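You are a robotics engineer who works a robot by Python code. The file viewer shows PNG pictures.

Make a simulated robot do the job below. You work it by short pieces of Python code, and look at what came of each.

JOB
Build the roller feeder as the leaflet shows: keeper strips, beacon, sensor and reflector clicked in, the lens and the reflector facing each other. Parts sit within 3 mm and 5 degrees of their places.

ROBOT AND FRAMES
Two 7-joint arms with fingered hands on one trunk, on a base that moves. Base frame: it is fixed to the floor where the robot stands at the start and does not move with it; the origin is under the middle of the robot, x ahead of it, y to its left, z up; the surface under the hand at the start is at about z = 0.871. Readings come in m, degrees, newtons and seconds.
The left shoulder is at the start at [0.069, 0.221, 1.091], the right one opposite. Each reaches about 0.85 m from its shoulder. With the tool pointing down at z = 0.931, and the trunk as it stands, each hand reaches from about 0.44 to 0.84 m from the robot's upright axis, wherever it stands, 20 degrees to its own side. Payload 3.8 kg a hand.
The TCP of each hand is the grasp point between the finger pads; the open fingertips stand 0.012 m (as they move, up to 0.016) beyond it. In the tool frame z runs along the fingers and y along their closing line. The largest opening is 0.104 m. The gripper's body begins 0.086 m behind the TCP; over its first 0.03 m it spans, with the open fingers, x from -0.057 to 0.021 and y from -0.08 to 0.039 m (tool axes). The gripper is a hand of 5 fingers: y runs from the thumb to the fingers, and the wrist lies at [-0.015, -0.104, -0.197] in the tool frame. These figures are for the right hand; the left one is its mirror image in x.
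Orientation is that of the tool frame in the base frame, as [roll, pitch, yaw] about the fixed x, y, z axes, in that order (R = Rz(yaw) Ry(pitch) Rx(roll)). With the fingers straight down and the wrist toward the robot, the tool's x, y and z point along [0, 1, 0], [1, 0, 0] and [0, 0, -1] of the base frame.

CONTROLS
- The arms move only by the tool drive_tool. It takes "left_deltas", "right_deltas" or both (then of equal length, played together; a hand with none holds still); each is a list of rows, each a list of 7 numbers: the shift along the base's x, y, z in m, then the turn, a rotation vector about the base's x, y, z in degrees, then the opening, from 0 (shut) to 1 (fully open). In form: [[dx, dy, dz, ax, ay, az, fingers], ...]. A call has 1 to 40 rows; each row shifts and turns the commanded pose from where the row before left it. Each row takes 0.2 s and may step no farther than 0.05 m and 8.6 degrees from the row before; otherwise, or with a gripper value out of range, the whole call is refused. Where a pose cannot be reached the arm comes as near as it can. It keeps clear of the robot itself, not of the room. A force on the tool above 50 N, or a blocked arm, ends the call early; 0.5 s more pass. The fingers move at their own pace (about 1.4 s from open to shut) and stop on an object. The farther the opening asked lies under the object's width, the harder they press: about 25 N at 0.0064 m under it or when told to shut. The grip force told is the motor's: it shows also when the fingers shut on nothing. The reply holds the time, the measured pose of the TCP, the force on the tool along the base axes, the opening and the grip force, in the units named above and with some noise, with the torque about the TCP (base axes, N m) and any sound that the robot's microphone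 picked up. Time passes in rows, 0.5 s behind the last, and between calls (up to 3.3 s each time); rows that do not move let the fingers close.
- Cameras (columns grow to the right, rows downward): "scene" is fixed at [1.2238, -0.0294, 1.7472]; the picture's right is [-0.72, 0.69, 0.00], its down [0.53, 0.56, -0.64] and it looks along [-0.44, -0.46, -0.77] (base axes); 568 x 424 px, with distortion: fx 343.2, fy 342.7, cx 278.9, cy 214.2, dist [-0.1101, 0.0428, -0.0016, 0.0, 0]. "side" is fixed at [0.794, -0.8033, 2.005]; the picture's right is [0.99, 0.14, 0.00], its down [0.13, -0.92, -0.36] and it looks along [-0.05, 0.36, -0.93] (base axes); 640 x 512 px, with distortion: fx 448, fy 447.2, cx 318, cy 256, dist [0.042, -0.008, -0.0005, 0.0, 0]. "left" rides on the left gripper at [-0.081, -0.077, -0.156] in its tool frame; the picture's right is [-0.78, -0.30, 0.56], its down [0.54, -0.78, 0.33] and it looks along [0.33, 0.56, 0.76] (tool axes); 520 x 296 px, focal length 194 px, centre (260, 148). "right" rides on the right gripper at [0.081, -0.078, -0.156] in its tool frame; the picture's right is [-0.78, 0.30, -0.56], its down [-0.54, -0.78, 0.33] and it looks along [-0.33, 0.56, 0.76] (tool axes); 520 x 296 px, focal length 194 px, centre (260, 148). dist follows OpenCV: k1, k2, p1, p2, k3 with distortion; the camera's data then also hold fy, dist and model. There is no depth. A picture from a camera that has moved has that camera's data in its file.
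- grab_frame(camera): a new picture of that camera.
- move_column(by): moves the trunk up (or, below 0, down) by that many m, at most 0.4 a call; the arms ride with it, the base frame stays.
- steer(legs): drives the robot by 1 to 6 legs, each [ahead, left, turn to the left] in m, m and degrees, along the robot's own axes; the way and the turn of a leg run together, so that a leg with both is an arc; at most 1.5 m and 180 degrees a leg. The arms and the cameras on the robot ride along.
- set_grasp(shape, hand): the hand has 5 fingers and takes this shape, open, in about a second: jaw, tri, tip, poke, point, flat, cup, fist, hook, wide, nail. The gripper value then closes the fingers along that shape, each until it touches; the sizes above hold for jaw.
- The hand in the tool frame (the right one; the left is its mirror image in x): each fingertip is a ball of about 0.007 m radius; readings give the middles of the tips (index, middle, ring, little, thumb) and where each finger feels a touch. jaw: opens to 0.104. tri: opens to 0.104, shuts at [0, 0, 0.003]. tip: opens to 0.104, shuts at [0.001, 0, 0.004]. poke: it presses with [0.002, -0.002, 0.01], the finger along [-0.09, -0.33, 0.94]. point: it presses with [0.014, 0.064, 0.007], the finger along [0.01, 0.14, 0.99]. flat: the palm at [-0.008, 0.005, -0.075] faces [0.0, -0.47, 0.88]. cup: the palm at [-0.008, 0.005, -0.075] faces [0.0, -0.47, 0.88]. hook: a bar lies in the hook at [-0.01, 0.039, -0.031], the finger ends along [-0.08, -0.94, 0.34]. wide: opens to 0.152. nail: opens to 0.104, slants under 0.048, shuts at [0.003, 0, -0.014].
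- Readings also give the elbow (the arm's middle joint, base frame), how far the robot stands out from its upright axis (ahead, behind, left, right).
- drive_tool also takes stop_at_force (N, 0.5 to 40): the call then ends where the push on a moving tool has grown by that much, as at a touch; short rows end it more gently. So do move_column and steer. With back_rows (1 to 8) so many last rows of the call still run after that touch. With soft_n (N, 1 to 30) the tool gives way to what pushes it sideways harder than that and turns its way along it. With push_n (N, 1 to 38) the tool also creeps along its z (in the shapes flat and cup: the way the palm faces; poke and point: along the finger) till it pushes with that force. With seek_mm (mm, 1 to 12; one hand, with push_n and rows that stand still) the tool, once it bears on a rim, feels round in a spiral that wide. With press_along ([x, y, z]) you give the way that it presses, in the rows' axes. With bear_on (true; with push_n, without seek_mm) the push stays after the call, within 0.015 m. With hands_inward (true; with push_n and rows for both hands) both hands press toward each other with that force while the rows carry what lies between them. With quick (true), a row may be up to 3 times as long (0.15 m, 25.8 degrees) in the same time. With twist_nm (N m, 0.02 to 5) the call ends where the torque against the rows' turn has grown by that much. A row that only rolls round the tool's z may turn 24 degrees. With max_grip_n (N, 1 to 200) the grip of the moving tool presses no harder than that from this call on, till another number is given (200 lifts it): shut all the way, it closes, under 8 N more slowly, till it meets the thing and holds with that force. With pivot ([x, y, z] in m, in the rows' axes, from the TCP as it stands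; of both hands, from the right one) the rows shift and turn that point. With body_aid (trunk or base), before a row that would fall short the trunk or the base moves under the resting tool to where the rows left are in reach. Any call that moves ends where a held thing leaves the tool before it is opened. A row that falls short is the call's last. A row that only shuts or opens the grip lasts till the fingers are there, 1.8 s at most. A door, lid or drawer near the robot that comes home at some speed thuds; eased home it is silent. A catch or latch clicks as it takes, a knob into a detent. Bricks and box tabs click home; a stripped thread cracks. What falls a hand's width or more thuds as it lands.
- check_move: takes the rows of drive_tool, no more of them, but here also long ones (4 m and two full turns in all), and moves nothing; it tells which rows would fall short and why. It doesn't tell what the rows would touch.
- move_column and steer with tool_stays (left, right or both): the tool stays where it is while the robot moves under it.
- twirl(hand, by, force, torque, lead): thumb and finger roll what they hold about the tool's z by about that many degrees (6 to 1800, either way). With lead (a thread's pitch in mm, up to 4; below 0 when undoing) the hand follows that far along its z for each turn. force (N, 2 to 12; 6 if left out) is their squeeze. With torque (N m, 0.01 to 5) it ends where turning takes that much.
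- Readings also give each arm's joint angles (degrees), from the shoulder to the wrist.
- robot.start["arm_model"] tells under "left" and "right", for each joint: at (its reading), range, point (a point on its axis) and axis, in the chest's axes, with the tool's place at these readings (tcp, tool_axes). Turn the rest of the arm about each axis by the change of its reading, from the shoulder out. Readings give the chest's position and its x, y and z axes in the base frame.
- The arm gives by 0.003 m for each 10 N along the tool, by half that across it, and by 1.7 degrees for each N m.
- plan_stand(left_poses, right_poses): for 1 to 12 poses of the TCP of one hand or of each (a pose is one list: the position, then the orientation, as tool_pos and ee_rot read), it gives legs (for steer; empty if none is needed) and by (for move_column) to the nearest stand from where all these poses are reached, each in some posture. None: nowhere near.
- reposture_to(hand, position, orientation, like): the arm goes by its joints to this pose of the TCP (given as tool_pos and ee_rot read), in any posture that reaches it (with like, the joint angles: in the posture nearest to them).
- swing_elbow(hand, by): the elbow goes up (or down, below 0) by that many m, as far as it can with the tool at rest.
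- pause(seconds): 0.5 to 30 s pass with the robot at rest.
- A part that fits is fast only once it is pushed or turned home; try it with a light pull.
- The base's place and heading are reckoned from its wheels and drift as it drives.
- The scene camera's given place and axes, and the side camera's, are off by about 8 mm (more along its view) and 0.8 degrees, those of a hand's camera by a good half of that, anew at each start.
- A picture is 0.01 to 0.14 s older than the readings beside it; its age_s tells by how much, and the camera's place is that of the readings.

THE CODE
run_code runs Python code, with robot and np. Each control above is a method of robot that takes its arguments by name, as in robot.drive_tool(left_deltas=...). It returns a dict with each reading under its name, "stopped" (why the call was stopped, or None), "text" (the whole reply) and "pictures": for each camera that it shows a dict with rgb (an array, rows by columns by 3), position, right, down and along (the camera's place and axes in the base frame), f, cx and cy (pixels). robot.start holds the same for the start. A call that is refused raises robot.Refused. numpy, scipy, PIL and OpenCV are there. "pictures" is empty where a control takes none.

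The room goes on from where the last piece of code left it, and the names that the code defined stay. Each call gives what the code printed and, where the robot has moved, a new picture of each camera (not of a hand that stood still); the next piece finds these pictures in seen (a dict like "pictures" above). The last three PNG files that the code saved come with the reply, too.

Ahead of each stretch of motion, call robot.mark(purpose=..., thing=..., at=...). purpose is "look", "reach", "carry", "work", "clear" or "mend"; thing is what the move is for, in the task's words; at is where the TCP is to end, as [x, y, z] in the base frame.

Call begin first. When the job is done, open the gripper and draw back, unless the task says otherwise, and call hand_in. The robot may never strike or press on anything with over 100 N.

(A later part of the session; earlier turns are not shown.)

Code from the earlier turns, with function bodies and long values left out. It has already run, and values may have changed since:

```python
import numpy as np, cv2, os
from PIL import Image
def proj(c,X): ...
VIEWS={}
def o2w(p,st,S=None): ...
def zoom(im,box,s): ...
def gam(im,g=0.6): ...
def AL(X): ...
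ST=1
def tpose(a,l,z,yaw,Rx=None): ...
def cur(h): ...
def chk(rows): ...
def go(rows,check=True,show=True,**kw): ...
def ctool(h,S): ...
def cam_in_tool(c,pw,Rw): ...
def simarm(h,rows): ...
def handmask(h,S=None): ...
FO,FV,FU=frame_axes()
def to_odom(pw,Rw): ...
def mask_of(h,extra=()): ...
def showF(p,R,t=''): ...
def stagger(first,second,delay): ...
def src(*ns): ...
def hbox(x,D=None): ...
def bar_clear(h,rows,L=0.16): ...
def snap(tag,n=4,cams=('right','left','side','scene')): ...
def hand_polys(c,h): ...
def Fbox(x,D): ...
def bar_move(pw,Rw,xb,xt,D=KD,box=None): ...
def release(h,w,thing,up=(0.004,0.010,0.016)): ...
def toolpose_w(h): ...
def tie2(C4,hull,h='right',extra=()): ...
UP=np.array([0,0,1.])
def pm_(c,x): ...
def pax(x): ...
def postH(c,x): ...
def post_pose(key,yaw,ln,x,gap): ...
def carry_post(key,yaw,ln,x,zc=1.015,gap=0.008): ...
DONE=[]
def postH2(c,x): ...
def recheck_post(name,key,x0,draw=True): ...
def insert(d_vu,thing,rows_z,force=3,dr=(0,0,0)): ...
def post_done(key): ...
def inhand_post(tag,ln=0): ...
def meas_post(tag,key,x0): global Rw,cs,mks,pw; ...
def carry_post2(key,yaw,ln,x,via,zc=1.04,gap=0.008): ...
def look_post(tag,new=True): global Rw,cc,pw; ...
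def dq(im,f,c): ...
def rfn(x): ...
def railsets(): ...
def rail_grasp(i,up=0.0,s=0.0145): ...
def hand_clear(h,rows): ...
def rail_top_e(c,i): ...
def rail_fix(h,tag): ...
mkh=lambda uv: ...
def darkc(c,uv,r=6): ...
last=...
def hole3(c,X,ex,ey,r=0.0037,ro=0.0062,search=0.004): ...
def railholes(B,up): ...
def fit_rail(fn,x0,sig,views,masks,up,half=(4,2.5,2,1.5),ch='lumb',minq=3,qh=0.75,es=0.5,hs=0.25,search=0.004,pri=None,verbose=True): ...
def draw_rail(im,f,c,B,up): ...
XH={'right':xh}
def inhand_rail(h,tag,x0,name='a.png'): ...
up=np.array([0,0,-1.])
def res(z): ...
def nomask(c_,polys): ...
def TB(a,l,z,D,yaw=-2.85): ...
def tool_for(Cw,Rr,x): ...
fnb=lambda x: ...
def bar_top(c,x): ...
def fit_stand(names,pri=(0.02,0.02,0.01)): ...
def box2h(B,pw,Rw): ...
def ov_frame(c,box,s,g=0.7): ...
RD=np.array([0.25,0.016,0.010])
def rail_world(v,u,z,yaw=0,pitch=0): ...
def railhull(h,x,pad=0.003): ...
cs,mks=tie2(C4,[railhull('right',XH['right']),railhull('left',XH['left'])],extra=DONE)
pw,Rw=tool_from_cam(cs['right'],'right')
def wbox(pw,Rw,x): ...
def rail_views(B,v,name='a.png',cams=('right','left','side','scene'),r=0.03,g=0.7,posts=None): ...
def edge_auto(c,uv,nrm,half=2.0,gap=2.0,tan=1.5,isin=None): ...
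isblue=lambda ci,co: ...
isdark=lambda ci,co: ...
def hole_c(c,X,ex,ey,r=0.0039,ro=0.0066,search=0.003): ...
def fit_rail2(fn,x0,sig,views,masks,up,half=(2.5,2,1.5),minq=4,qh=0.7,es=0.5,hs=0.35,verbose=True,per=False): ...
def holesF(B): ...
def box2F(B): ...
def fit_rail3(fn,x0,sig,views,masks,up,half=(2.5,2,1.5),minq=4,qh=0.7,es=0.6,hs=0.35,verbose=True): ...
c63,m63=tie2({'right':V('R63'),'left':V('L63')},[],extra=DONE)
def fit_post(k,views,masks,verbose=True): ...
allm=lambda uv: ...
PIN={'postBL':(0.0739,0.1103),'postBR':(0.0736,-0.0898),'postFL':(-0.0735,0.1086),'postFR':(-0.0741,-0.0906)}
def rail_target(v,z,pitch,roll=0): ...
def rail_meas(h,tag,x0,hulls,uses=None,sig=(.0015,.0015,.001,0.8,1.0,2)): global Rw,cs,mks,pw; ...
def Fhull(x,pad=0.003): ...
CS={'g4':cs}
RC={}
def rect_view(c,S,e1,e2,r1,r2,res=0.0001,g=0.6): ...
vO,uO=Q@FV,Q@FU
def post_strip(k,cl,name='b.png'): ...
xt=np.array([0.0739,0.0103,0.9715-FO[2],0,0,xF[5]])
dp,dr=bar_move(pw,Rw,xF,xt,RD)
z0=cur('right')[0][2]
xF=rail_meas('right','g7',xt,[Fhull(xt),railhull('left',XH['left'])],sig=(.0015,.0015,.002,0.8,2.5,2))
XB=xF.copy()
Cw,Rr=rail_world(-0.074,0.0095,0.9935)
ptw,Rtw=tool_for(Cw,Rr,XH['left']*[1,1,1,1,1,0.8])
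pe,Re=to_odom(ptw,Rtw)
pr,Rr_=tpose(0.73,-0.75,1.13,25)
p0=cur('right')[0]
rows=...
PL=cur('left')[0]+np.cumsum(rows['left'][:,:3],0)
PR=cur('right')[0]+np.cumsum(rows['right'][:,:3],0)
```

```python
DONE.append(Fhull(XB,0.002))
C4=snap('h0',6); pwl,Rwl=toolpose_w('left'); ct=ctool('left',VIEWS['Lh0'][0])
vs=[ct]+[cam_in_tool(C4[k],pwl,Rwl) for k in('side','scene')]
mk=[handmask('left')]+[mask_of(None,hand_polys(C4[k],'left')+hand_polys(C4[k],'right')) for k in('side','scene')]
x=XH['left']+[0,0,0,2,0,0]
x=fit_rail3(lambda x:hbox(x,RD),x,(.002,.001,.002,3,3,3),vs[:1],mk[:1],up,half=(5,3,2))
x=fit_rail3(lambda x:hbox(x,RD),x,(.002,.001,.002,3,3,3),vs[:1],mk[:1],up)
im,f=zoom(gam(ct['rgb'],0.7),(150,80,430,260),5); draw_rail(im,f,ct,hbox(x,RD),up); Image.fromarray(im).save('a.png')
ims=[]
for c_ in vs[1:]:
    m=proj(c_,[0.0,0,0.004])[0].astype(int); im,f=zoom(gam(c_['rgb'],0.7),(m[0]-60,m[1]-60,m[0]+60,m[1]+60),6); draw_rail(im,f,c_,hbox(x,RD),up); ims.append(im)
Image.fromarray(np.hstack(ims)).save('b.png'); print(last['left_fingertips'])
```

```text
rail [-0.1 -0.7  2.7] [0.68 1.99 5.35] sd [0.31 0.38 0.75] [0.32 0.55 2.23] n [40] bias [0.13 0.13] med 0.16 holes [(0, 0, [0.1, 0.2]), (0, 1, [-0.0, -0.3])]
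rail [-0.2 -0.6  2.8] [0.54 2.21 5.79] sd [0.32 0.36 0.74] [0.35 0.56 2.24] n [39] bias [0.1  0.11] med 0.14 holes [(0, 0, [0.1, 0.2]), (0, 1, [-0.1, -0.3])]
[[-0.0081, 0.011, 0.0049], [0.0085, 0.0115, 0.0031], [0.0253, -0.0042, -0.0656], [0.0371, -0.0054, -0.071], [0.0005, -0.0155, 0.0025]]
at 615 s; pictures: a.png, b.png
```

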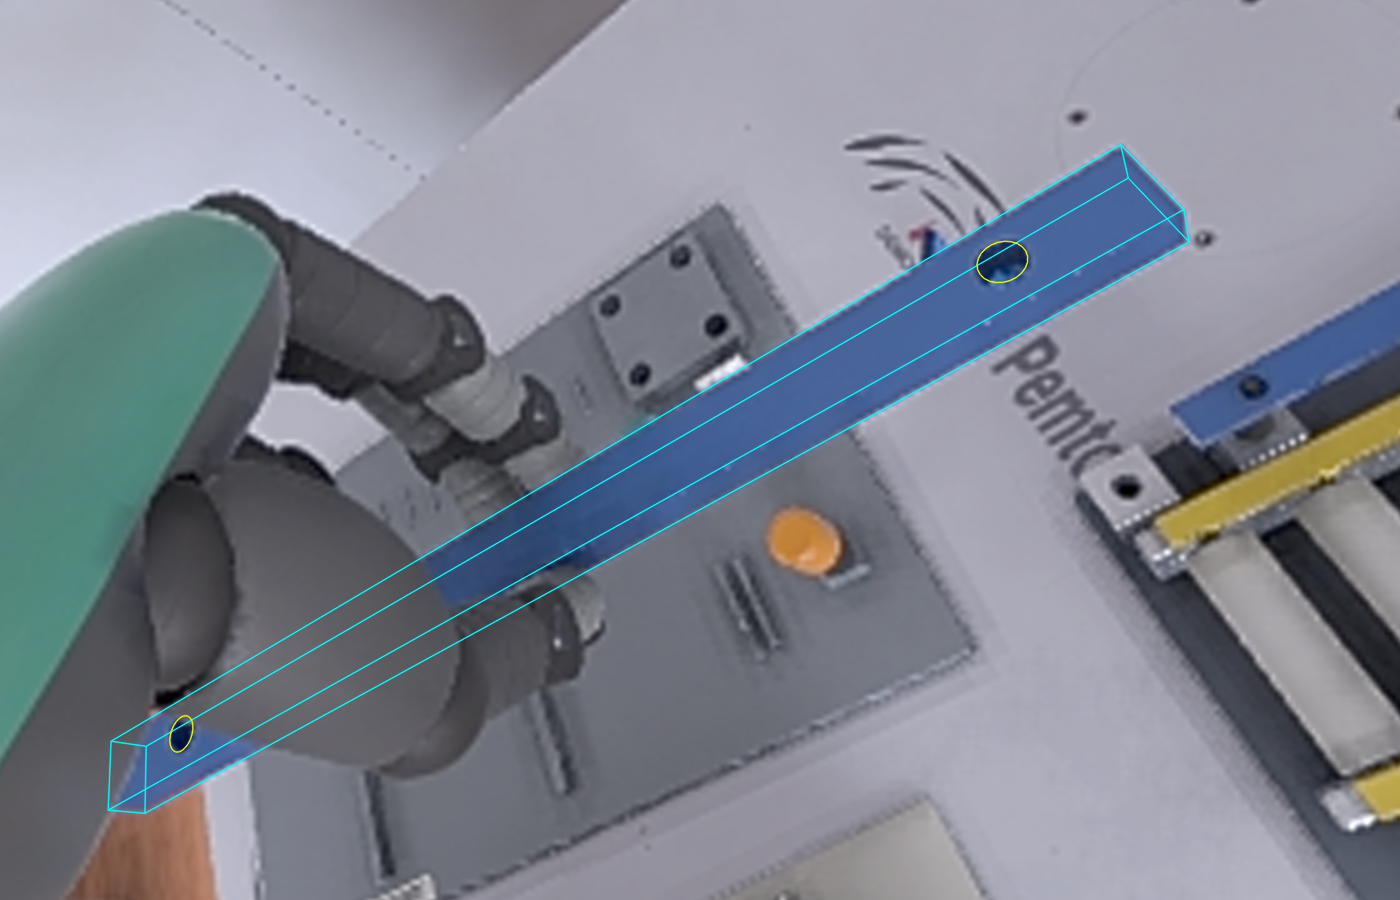

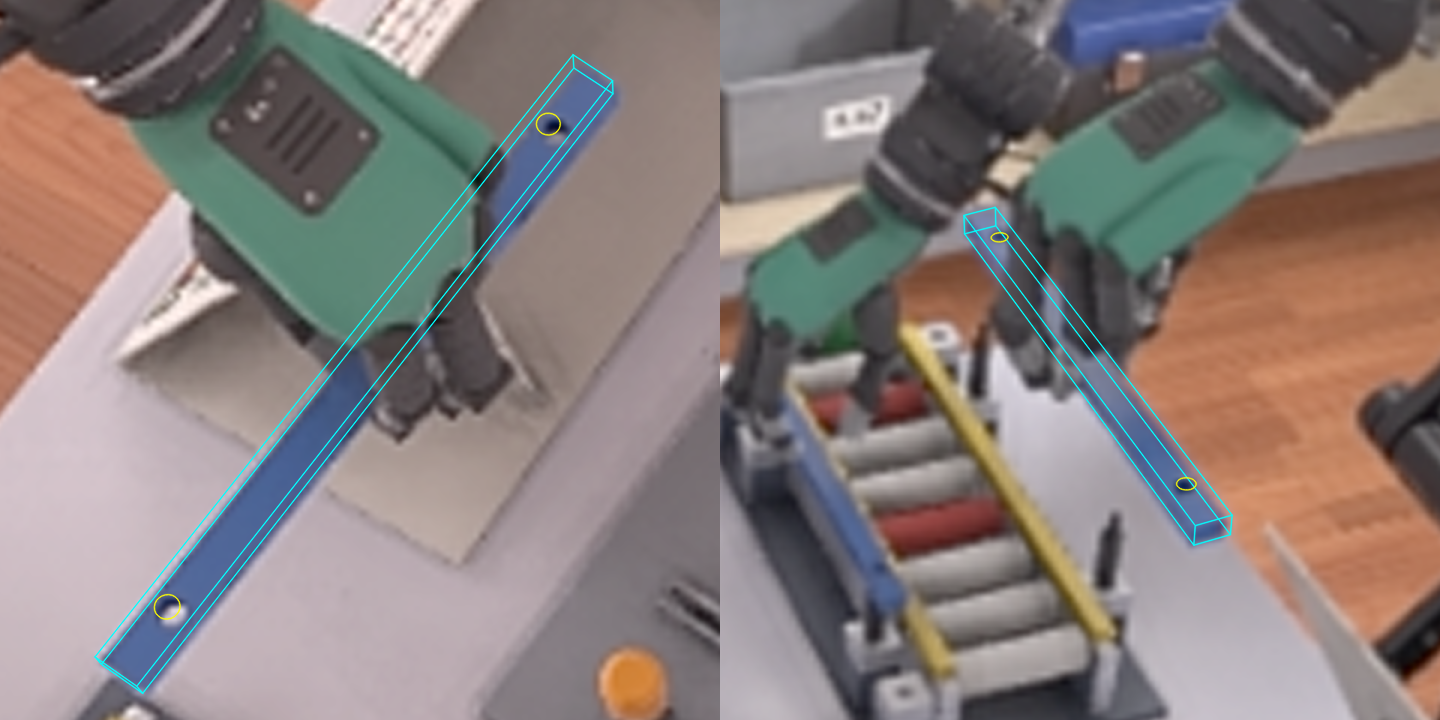

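```python
XH['left']=np.array([-0.0002,-0.0008,0.003,0.6,2.0,5.0])
ch0,mh0=tie2(C4,[railhull('left',XH['left'])],extra=DONE)
for k in('postFL','postFR'):
    fit_post(k,[ch0[j] for j in ch0]+[c63['right'],c63['left']],[mh0[j] for j in ch0]+[handmask('right'),handmask('left')])
    for j in ch0: print(j,end=' '); fit_post(k,[ch0[j]],[mh0[j]])
post_strip('postFL',[ch0['left'],ch0['side'],ch0['scene'],c63['left']],'a.png'); print()
post_strip('postFR',[ch0['left'],ch0['side'],ch0['scene'],c63['left'],c63['right']],'b.png')
```

```text
right n [31, 65] med 0.32 shift [0.2 1.1 0.1] [-0.13 -0.04 -0.4 ]
left n [27, 32] med 0.2 shift [ 1.6  0.4 -1.1] [-0.01 -0.06 -0.07]
side n [64, 16] med 0.21 shift [0.6 0.3 2.3] [ 0.   -0.02  0.05]
scene n [17, 40] med 0.49 shift [ 0.1 -0.7 -0.4] [-0.   -0.02  0.03]
postFL shoulder dv,du,dz [ 0.5 -1.1 -2.4] sd [0.22 0.33 1.16] n [0, 21, 0, 27, 0, 3] pin top [-73.4 108.6 976.8]
right postFL shoulder dv,du,dz [0. 0. 0.] sd [1.5 1.5 2. ] n [0] pin top [-74.  110.  979.2]
left postFL shoulder dv,du,dz [ 0.6 -0.7  0.3] sd [0.26 0.37 1.95] n [21] pin top [-73.2 109.2 979.5]
side postFL shoulder dv,du,dz [0. 0. 0.] sd [1.5 1.5 2. ] n [0] pin top [-74.  110.  979.2]
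scene postFL shoulder dv,du,dz [ 2.  -0.  -1.4] sd [0.82 1.2  1.43] n [26] pin top [-71.4 110.  977.8]
postFR shoulder dv,du,dz [-0.1 -0.5 -0.5] sd [0.27 0.29 0.89] n [0, 0, 0, 0, 24, 19] pin top [-74.1 -90.7 978.7]
right postFR shoulder dv,du,dz [0. 0. 0.] sd [1.5 1.5 2. ] n [0] pin top [-74.  -90.  979.2]
left postFR shoulder dv,du,dz [0. 0. 0.] sd [1.5 1.5 2. ] n [0] pin top [-74.  -90.  979.2]
side postFR shoulder dv,du,dz [0. 0. 0.] sd [1.5 1.5 2. ] n [0] pin top [-74.  -90.  979.2]
scene postFR shoulder dv,du,dz [0. 0. 0.] sd [1.5 1.5 2. ] n [0] pin top [-74.  -90.  979.2]
[-0.83  0.56] [0.14 0.99] [-0.85  0.52] [-0.82 -0.57] 
[-0.99  0.17] [-0.29  0.96] [-0.9   0.44] [-0.95 -0.3 ] [ 0.74 -0.67]
at 615 s; pictures: a.png, b.png
```

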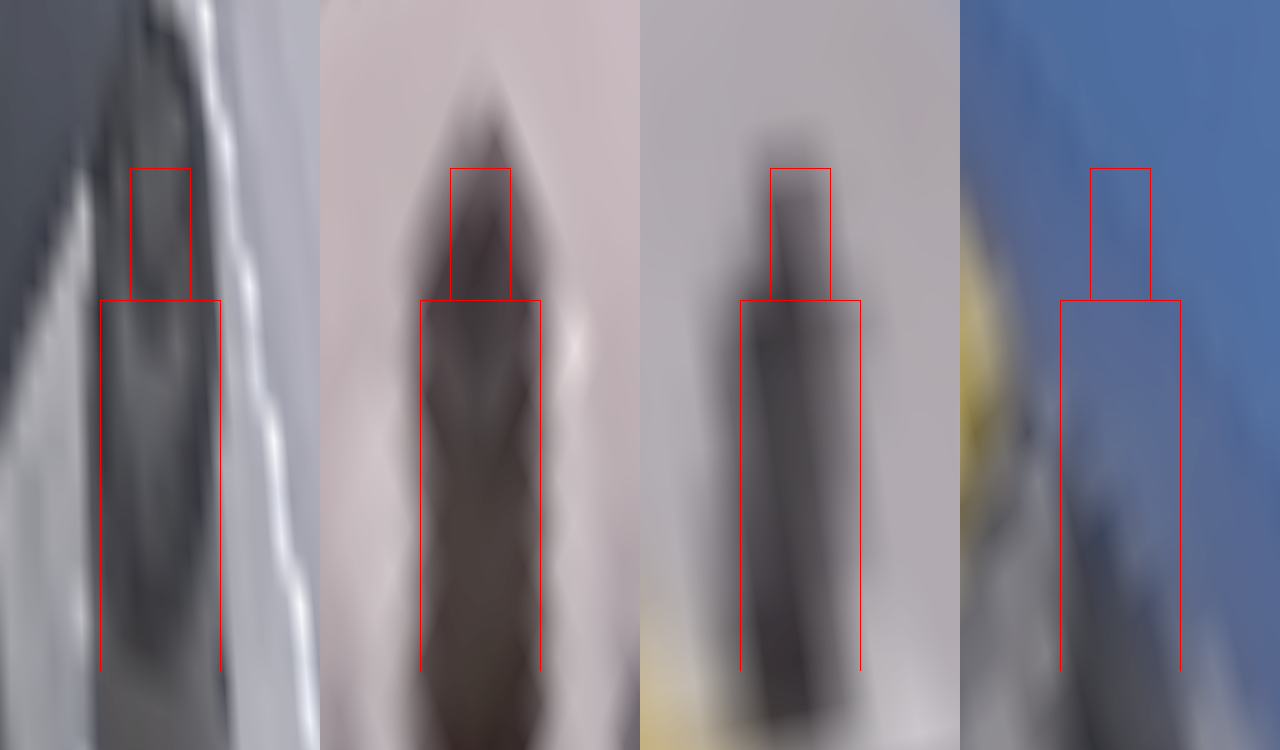

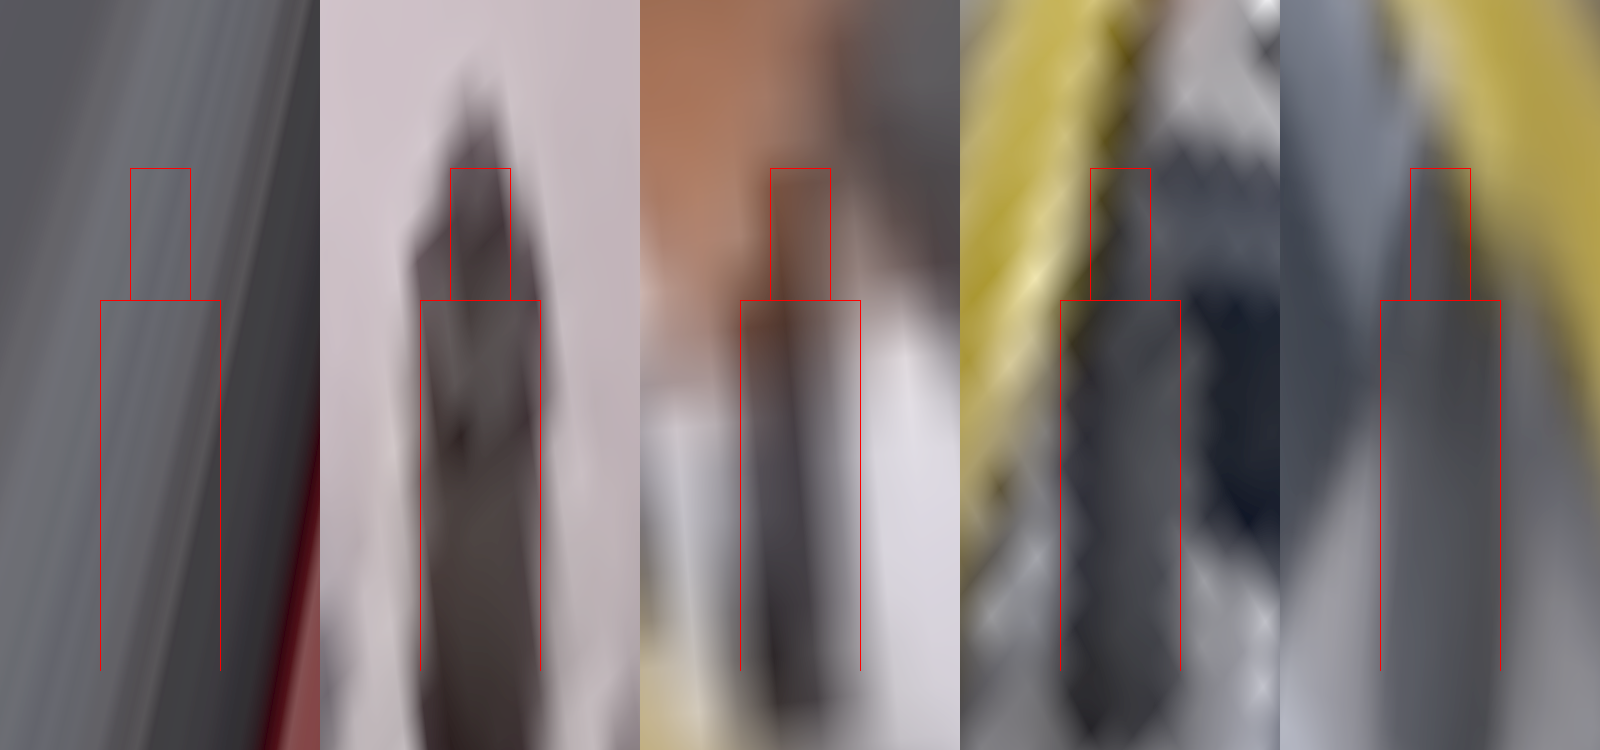

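```python
PIN.update(postFL=(-0.0735,0.1099),postFR=(-0.0742,-0.0901))
xt=rail_target(-1,0.9925-FO[2],0); C,R,_=Fbox(xt,RD)
ptw,Rtw=tool_for(C,R@np.diag([1,-1,-1.]),XH['left']*[1,1,1,1,1,0.9]); pe,Re=to_odom(ptw,Rtw); showF(ptw,Rtw)
pr,Rr_=tpose(0.73,-0.75,1.13,25); p0=cur('right')[0]
rows=stagger(('right',dict(pts=[p0+[0,0,0.06],pr],R1=Rr_,w=0.26,rspan=(0.2,1),rad=0.08)),('left',dict(pts=[tpose(0.71,-0.32,1.19,0)[0],pe+[0,0,0.09],pe],R1=Re,w=0,rspan=(0,0.7),rad=0.08,step=0.028)),5)
bar_clear('left',rows['left'],0.125)
robot.mark(purpose="carry",thing="front guide rail",at=(pe-[0,0,0.021]).tolist())
r=go(rows)
xF=rail_meas('left','h1',xt,[Fhull(xt,0.005)],sig=(.002,.002,.0015,1.5,1.5,2))
```

```text
v,u,z-top [-73.3  10.2  67.3] yaw 0.56 lean v,u [ 4.51 -1.96]
 bar-leaflet min 0.068
22 rows: every row is in reach
t=619.8 stopped=None
 right: p=[0.5304, -1.0043, 1.1311] rot=[-179.7, 0.0, 99.9] F=[-0.1, 0.7, -0.5] T=[-0.01, 0.0, -0.02] w=0.0265 g=0.0 q=[86.8, 47.6, -62.8, 76.5, 80.7, -73.6, -1.3] el=[0.1194, -1.0565, 1.2185]
 left: p=[0.4935, -0.6897, 0.9959] rot=[175.7, 1.8, 73.8] F=[0.2, 0.1, -0.7] T=[-0.02, -0.03, 0.02] w=0.0116 g=9.9 q=[69.6, 35.1, -73.4, 115.1, 33.6, -87.7, 74.6] el=[0.3745, -0.3093, 1.1376]
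 left_touch: [[-0.0086, 0.006, 0.0038], [0.0079, 0.0069, 0.0035], None, None, [0.0004, -0.0086, 0.0031]]
 left joints allow a turn about the tool's z of: [230.0, -100.0]
 right joints allow a turn about the tool's z of: [130.0, -50.0]
  table right [ 0.7297 -0.7503  1.1311 24.8034]
  table left [ 0.6131 -0.4558  0.9959 -1.1613]
right n [46, 84] med 0.48 shift [-0.9  1.5 -1.5] [ 0.01  0.1  -0.19]
left n [36, 33] med 0.36 shift [-0.2 -0.2 -1. ] [ 0.12 -0.02 -0.31]
side n [64, 39] med 0.28 shift [0.5 0.3 1.9] [-0.01 -0.02  0.04]
scene n [19, 39] med 0.5 shift [-0.2 -0.9 -0.8] [ 0.01 -0.03  0.06]
vis v,u,z-top [-71.9  10.6  67.1] yaw 0.34 lean v,u [ 4.29 -1.51]
read v,u,z-top [-73.1  10.5  67.6] yaw 0.61 lean v,u [ 4.31 -1.76]
rail [-72.7  10.6  64.4] [-2.39  0.41 -0.77] sd [0.72 0.3  1.33] [0.43 0.8  1.84] n [34] bias [0.22 0.04] med 0.26 holes [(0, 1, [0.1, 0.2])]
     ['left'] holes [[-68.6, 110.5, 993.4], [-76.9, -89.3, 992.0]]
rail [-73.5  10.8  63.9] [-2.42 -0.8   0.28] sd [0.38 0.3  0.76] [0.21 0.44 1.73] n [10, 47, 23] bias [ 0.18 -0.02  0.12  0.02  0.16  0.07] med 0.19 holes [(1, 0, [-0.2, -0.3]), (1, 1, [0.3, 0.3])]
     ['right', 'side', 'scene'] holes [[-69.3, 110.7, 990.8], [-77.7, -89.1, 993.5]]
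rail [-73.   10.8  64.9] [-2.72 -0.23 -0.01] sd [0.14 0.16 0.27] [0.09 0.19 1.52] n [12, 32, 47, 23] bias [ 0.28  0.21 -0.03  0.11  0.11  0.13  0.19  0.03] med 0.26 holes [(1, 1, [0.3, 0.2]), (2, 0, [-0.2, -0.3]), (2, 1, [0.3, 0.3])]
     ['right', 'left', 'side', 'scene'] holes [[-68.3, 110.7, 992.7], [-77.8, -89.0, 993.5]]
at 620 s; pictures: scene, right, left, side, a.png
```

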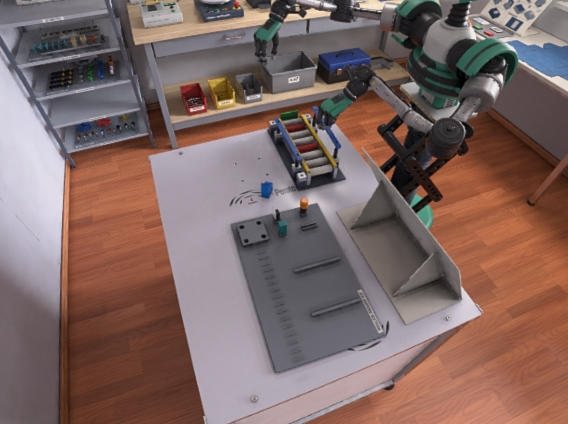

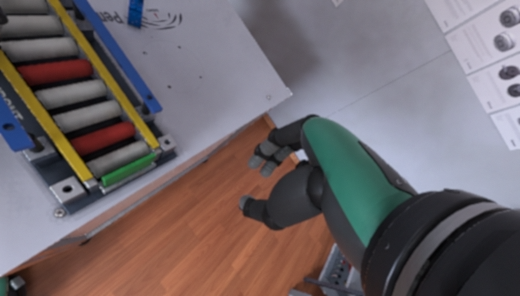

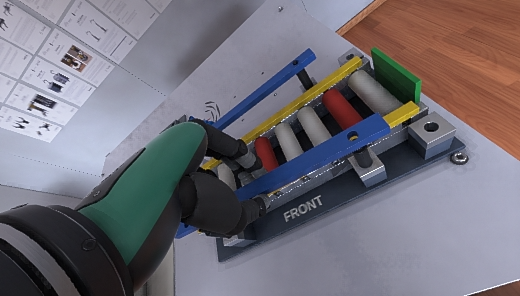

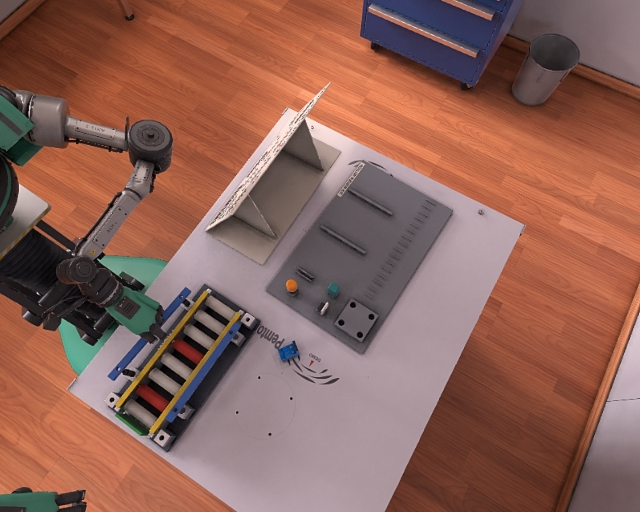

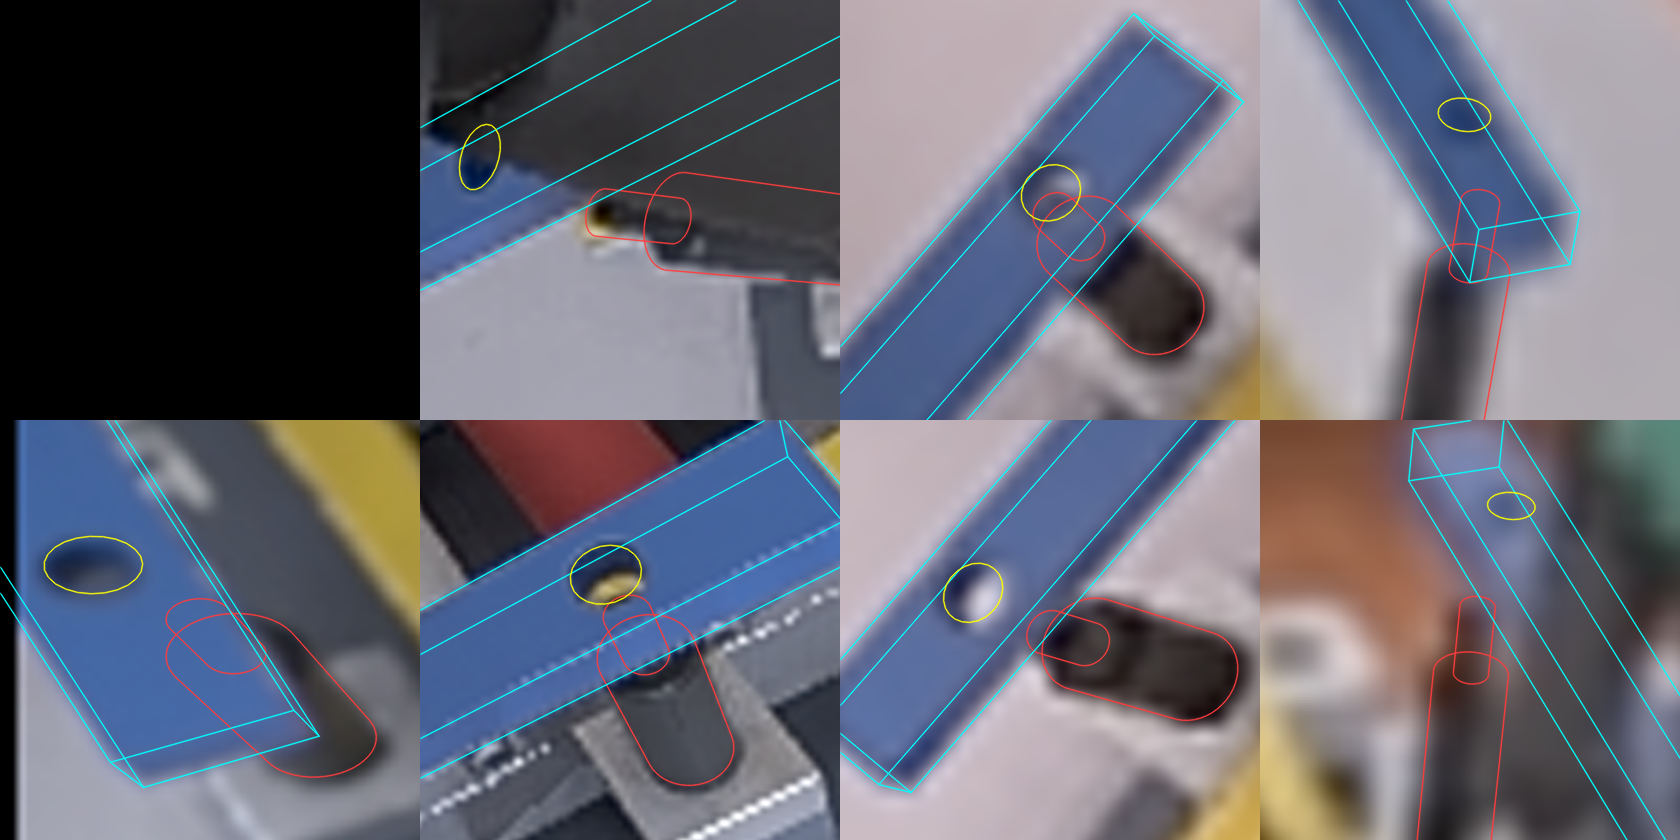

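```python
xt=rail_target(-1,0.9870-FO[2],0,xF[5]); dp,dr=bar_move(pw,Rw,xF,xt,RD); print(dp,dr)
r=go({'left':[[*(dp*[.6,.6,.4]),*(dr*.6),0],[*(dp*[.4,.4,.6]),*(dr*.4),0]]},check=False,stop_at_force=3)
xF=rail_meas('left','h2',xt,[Fhull(xt,0.004)],sig=(.002,.002,.0015,1.5,1.5,2))
```

```text
[-0.001  -0.0006 -0.0061] [ 0.2172 -0.0711  2.5153]
t=620.7 stopped=None
 left: p=[0.4931, -0.6903, 0.9896] rot=[175.6, 1.8, 76.5] F=[-0.3, 0.2, -1.9] T=[0.0, 0.03, 0.02] w=0.0116 g=9.9 q=[68.9, 34.3, -73.9, 114.8, 31.9, -89.4, 77.2] el=[0.3712, -0.314, 1.1345]
 left_touch: [[-0.0091, 0.0061, 0.0036], [0.0081, 0.0074, 0.0029], None, None, [-0.0004, -0.0091, 0.0032]]
 left joints allow a turn about the tool's z of: [230.0, -100.0]
  table left [ 0.6129 -0.4564  0.9896  1.5419]
right n [46, 84] med 0.45 shift [-1.   1.4 -1.6] [ 0.02  0.09 -0.2 ]
left n [34, 36] med 0.41 shift [ 0.2 -0.7 -0. ] [ 0.31 -0.04 -0.05]
side n [63, 38] med 0.27 shift [0.5 0.3 2. ] [-0.01 -0.02  0.04]
scene n [19, 34] med 0.57 shift [-0.2 -0.8 -0.7] [ 0.01 -0.03  0.05]
vis v,u,z-top [-73.7  10.4  61.5] yaw 3.15 lean v,u [ 4.52 -1.21]
read v,u,z-top [-73.3   9.8  61.3] yaw 3.32 lean v,u [ 4.49 -1.55]
rail [-74.2  10.4  58.3] [ 0.18  0.07 -0.91] sd [0.73 0.28 1.33] [0.43 0.8  1.88] n [32] bias [0.23 0.05] med 0.19 holes [(0, 1, [0.2, 0.2])]
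     ['left'] holes [[-74.5, 110.4, 986.7], [-73.9, -89.6, 986.5]]
rail [-73.9  10.5  58.9] [-0.21 -0.45 -0.42] sd [0.35 0.3  0.7 ] [0.2  0.42 1.72] n [14, 45, 23] bias [ 0.59  0.01  0.18 -0.16  0.13 -0.01] med 0.22 holes [(1, 0, [0.3, 0.2]), (1, 1, [-0.1, -0.1])]
     ['right', 'side', 'scene'] holes [[-73.5, 110.5, 986.4], [-74.3, -89.5, 988.0]]
rail [-74.2  10.5  58.3] [-0.13 -0.51 -1.2 ] sd [0.15 0.16 0.27] [0.1  0.18 1.63] n [14, 32, 45, 23] bias [ 0.74  0.25  0.01  0.2  -0.14  0.08  0.12 -0.01] med 0.22 holes [(1, 1, [0.3, 0.2]), (2, 0, [0.3, 0.3]), (2, 1, [-0.2, -0.0])]
     ['right', 'left', 'side', 'scene'] holes [[-73.9, 110.5, 985.7], [-74.4, -89.5, 987.5]]
at 621 s; pictures: scene, left, side, a.png
```

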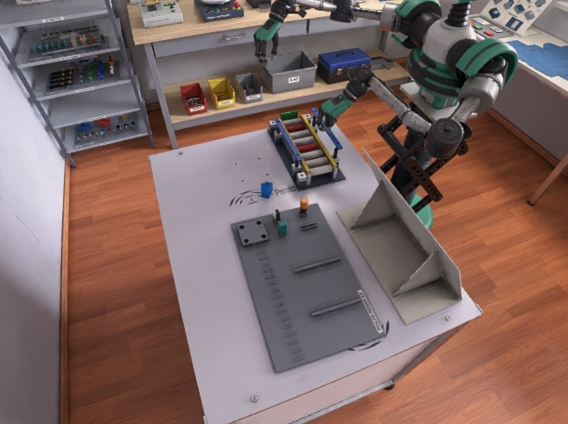

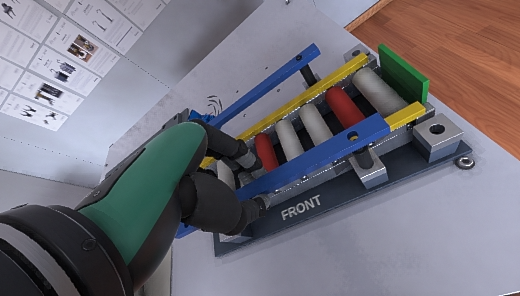

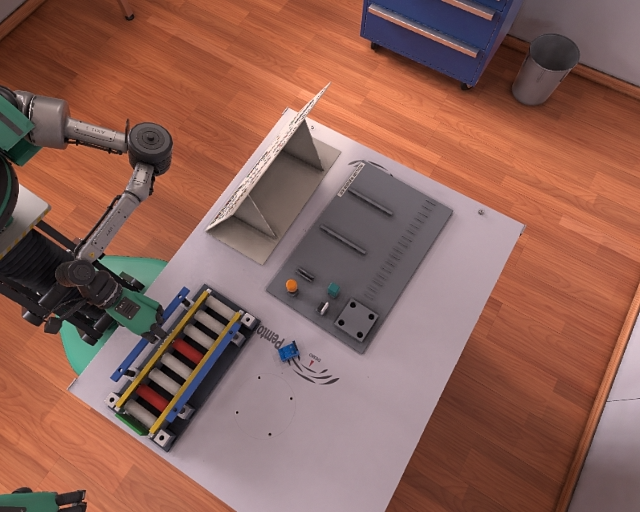

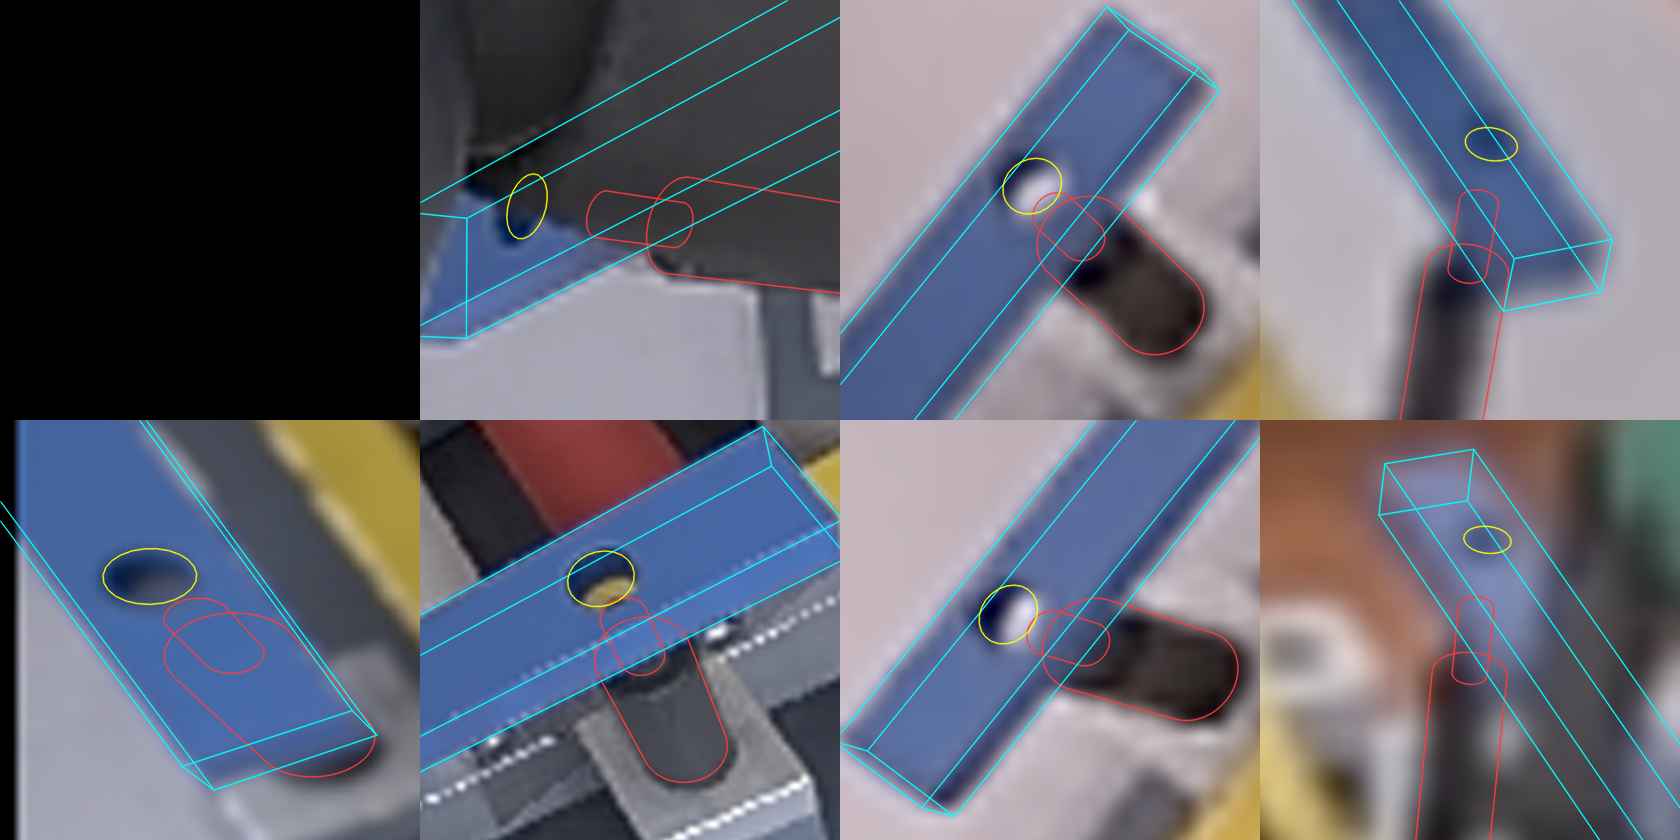

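```python
s=vO*0.0003-uO*0.0005
rows=[[s[0],s[1],-0.001,0,0,0,0]]+[[0,0,-z,0,0,0,0] for z in(0.0015,0.0015,0.002,0.0025,0.0025,0.0025,0.002,0.0015,0.0015,0.0015)]
z0=cur('left')[0][2]
r=go({'left':rows},check=False,stop_at_force=3.5); dz=z0-cur('left')[0][2]; print(dz)
xt=rail_target(-1,xF[2]-dz,0,xF[5])
xF=rail_meas('left','h3',xt,[Fhull(xt,0.005)],sig=(.002,.002,.002,1.5,2.5,2))
```

```text
t=623.5 stopped=stopped in row 11 (left hand): the force on the tool changed by as much as was asked; the commanded pose now lies on the row's line, as far along as the tool got
 left: p=[0.4932, -0.6909, 0.9731] rot=[175.6, 1.8, 76.5] F=[0.3, 0.4, 0.2] T=[-0.03, 0.02, 0.05] w=0.0117 g=10.0 q=[68.1, 34.2, -75.8, 113.8, 30.3, -87.4, 78.2] el=[0.3712, -0.3172, 1.1286]
 left_touch: [[-0.0087, 0.0064, 0.0037], [0.008, 0.0073, 0.0027], None, None, [-0.0008, -0.0104, 0.0032]]
 left joints allow a turn about the tool's z of: [230.0, -100.0]
 stopped in row 11 (left hand): the force on the tool changed by as much as was asked; the commanded pose now lies on the row's line, as far along as the tool got
  table left [ 0.6132 -0.457   0.9731  1.5419]
0.01650000000000007
right n [45, 82] med 0.41 shift [-1.1  1.5 -1.9] [ 0.01  0.06 -0.2 ]
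left n [34, 36] med 0.5 shift [-0.  -0.4 -0.4] [ 0.2  -0.04 -0.19]
side n [62, 35] med 0.26 shift [0.5 0.3 2. ] [-0.   -0.02  0.04]
scene n [20, 27] med 0.59 shift [-0.3 -0.8 -0.7] [ 0.   -0.02  0.03]
vis v,u,z-top [-72.5   9.1  45.5] yaw 3.0 lean v,u [ 4.46 -1.26]
read v,u,z-top [-73.    9.3  44.8] yaw 3.32 lean v,u [ 4.49 -1.55]
rail [-72.9   9.3  42.2] [-0.15 -0.25 -0.9 ] sd [0.9  0.28 1.66] [0.48 0.9  1.75] n [35] bias [0.19 0.05] med 0.16 holes [(0, 1, [0.0, -0.1])]
     ['left'] holes [[-72.6, 109.3, 970.0], [-73.1, -90.7, 970.9]]
rail [-73.6   9.2  42.5] [-0.02 -0.07  0.42] sd [0.32 0.28 0.61] [0.17 0.36 1.8 ] n [9, 45, 23] bias [ 0.23 -0.02  0.08  0.19  0.14  0.05] med 0.16 holes [(0, 1, [0.1, -0.1]), (1, 0, [-0.1, -0.1]), (1, 1, [0.2, 0.1]), (2, 0, [-0.2, 0.0])]
     ['right', 'side', 'scene'] holes [[-73.5, 109.2, 970.6], [-73.6, -90.8, 970.9]]
rail [-73.3   9.3  43. ] [-0.04 -0.04  0.02] sd [0.14 0.14 0.26] [0.09 0.17 1.53] n [9, 35, 46, 23] bias [0.08 0.25 0.07 0.07 0.15 0.11 0.06 0.05] med 0.16 holes [(0, 1, [0.1, 0.2]), (1, 1, [-0.0, 0.0]), (2, 0, [-0.1, -0.1]), (2, 1, [0.2, 0.1]), (3, 0, [-0.2, 0.1])]
     ['right', 'left', 'side', 'scene'] holes [[-73.3, 109.3, 971.2], [-73.4, -90.7, 971.3]]
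at 623 s; pictures: scene, left, side, a.png
```

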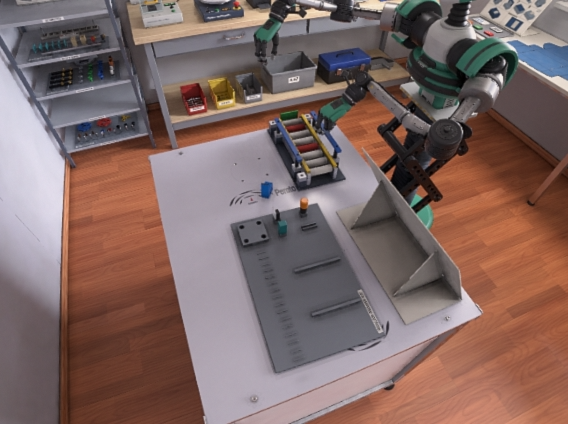

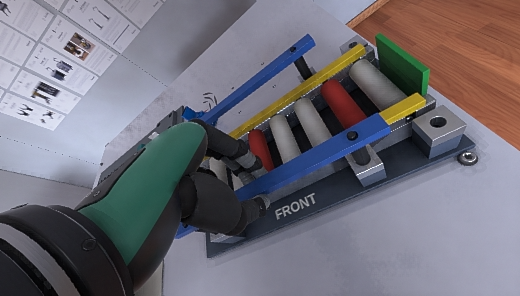

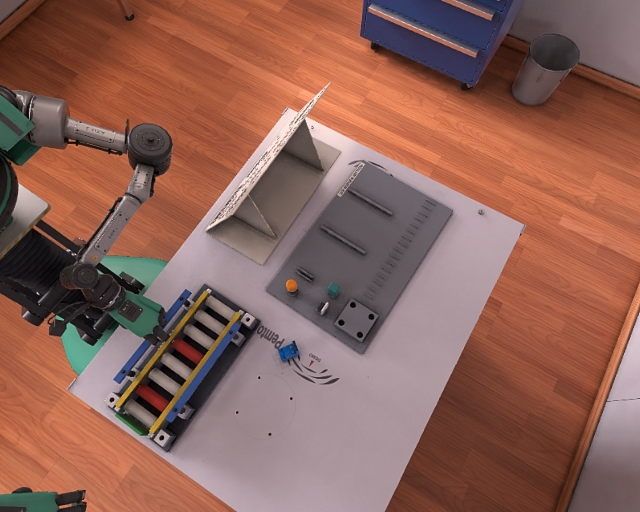

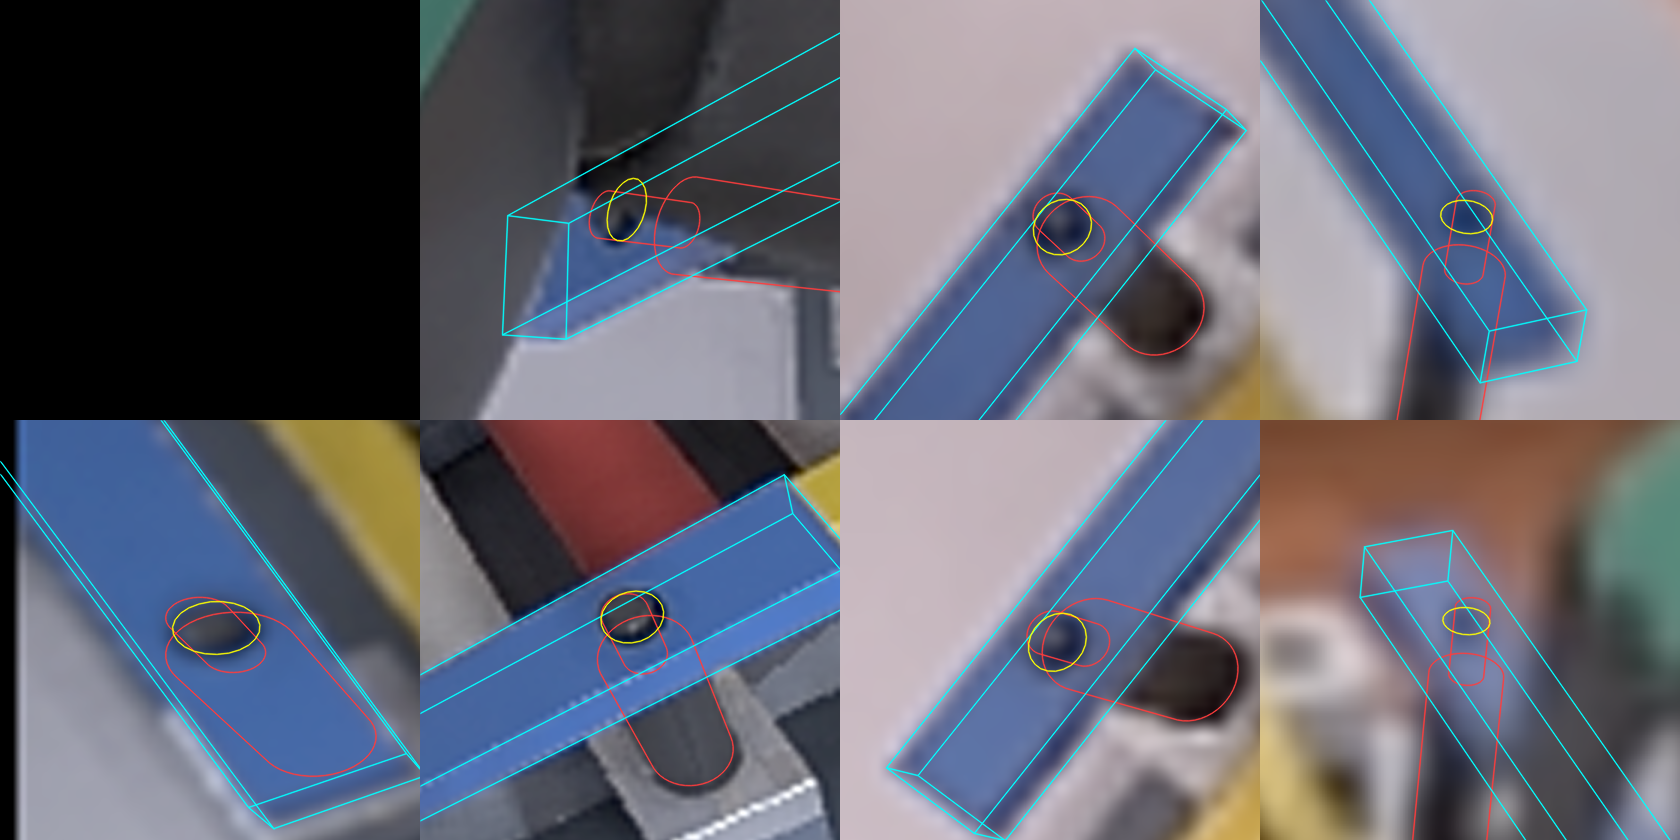

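```python
XFr=xF.copy(); DONE.append(Fhull(XFr,0.002))
r=release('left',0.26,'front guide rail',up=(0.004,0.010,0.016))
C4=snap('h4',6); cs,mks=tie2(C4,[],extra=DONE)
for x0 in(XB,XFr):
    x=fit_rail3(lambda x:Fbox(x,RD),x0,(.002,.002,.002,1.5,1.5,2),[cs[k] for k in cs],[mks[k] for k in cs],UP); print((np.array(holesF(Fbox(x,RD)))*1e3).round(1).tolist())
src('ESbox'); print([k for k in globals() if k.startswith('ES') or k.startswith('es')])
Image.fromarray(zoom(gam(cs['left']['rgb'],0.7),(290,20,490,200),6)[0]).save('a.png')
Image.fromarray(zoom(gam(cs['right']['rgb'],0.7),(30,90,200,230),6)[0]).save('b.png')
```

```text
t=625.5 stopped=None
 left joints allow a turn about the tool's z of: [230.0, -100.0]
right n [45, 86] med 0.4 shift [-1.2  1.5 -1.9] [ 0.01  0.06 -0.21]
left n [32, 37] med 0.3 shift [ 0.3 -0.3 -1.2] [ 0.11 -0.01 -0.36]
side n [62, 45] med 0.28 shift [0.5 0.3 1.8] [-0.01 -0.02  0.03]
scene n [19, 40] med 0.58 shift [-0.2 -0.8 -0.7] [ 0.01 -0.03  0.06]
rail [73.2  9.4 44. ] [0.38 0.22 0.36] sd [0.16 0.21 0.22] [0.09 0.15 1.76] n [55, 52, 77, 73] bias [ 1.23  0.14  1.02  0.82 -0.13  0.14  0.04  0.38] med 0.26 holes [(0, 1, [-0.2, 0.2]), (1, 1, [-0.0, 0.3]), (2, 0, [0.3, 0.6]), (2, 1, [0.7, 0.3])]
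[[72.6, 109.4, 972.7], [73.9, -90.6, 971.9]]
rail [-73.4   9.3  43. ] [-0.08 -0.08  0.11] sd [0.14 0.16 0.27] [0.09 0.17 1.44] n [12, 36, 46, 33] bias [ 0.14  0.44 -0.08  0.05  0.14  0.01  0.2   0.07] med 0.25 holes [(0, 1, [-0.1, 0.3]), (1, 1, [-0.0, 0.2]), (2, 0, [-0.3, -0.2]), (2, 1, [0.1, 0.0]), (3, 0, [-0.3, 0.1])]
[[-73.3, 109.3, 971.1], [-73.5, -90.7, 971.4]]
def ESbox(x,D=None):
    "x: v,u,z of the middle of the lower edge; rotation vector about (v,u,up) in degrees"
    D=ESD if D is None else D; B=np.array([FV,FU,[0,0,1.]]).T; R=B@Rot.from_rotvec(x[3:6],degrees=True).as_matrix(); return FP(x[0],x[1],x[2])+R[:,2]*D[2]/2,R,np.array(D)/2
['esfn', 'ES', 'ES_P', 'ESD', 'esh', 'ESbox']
at 625 s; pictures: scene, left, side, a.png, b.png
```

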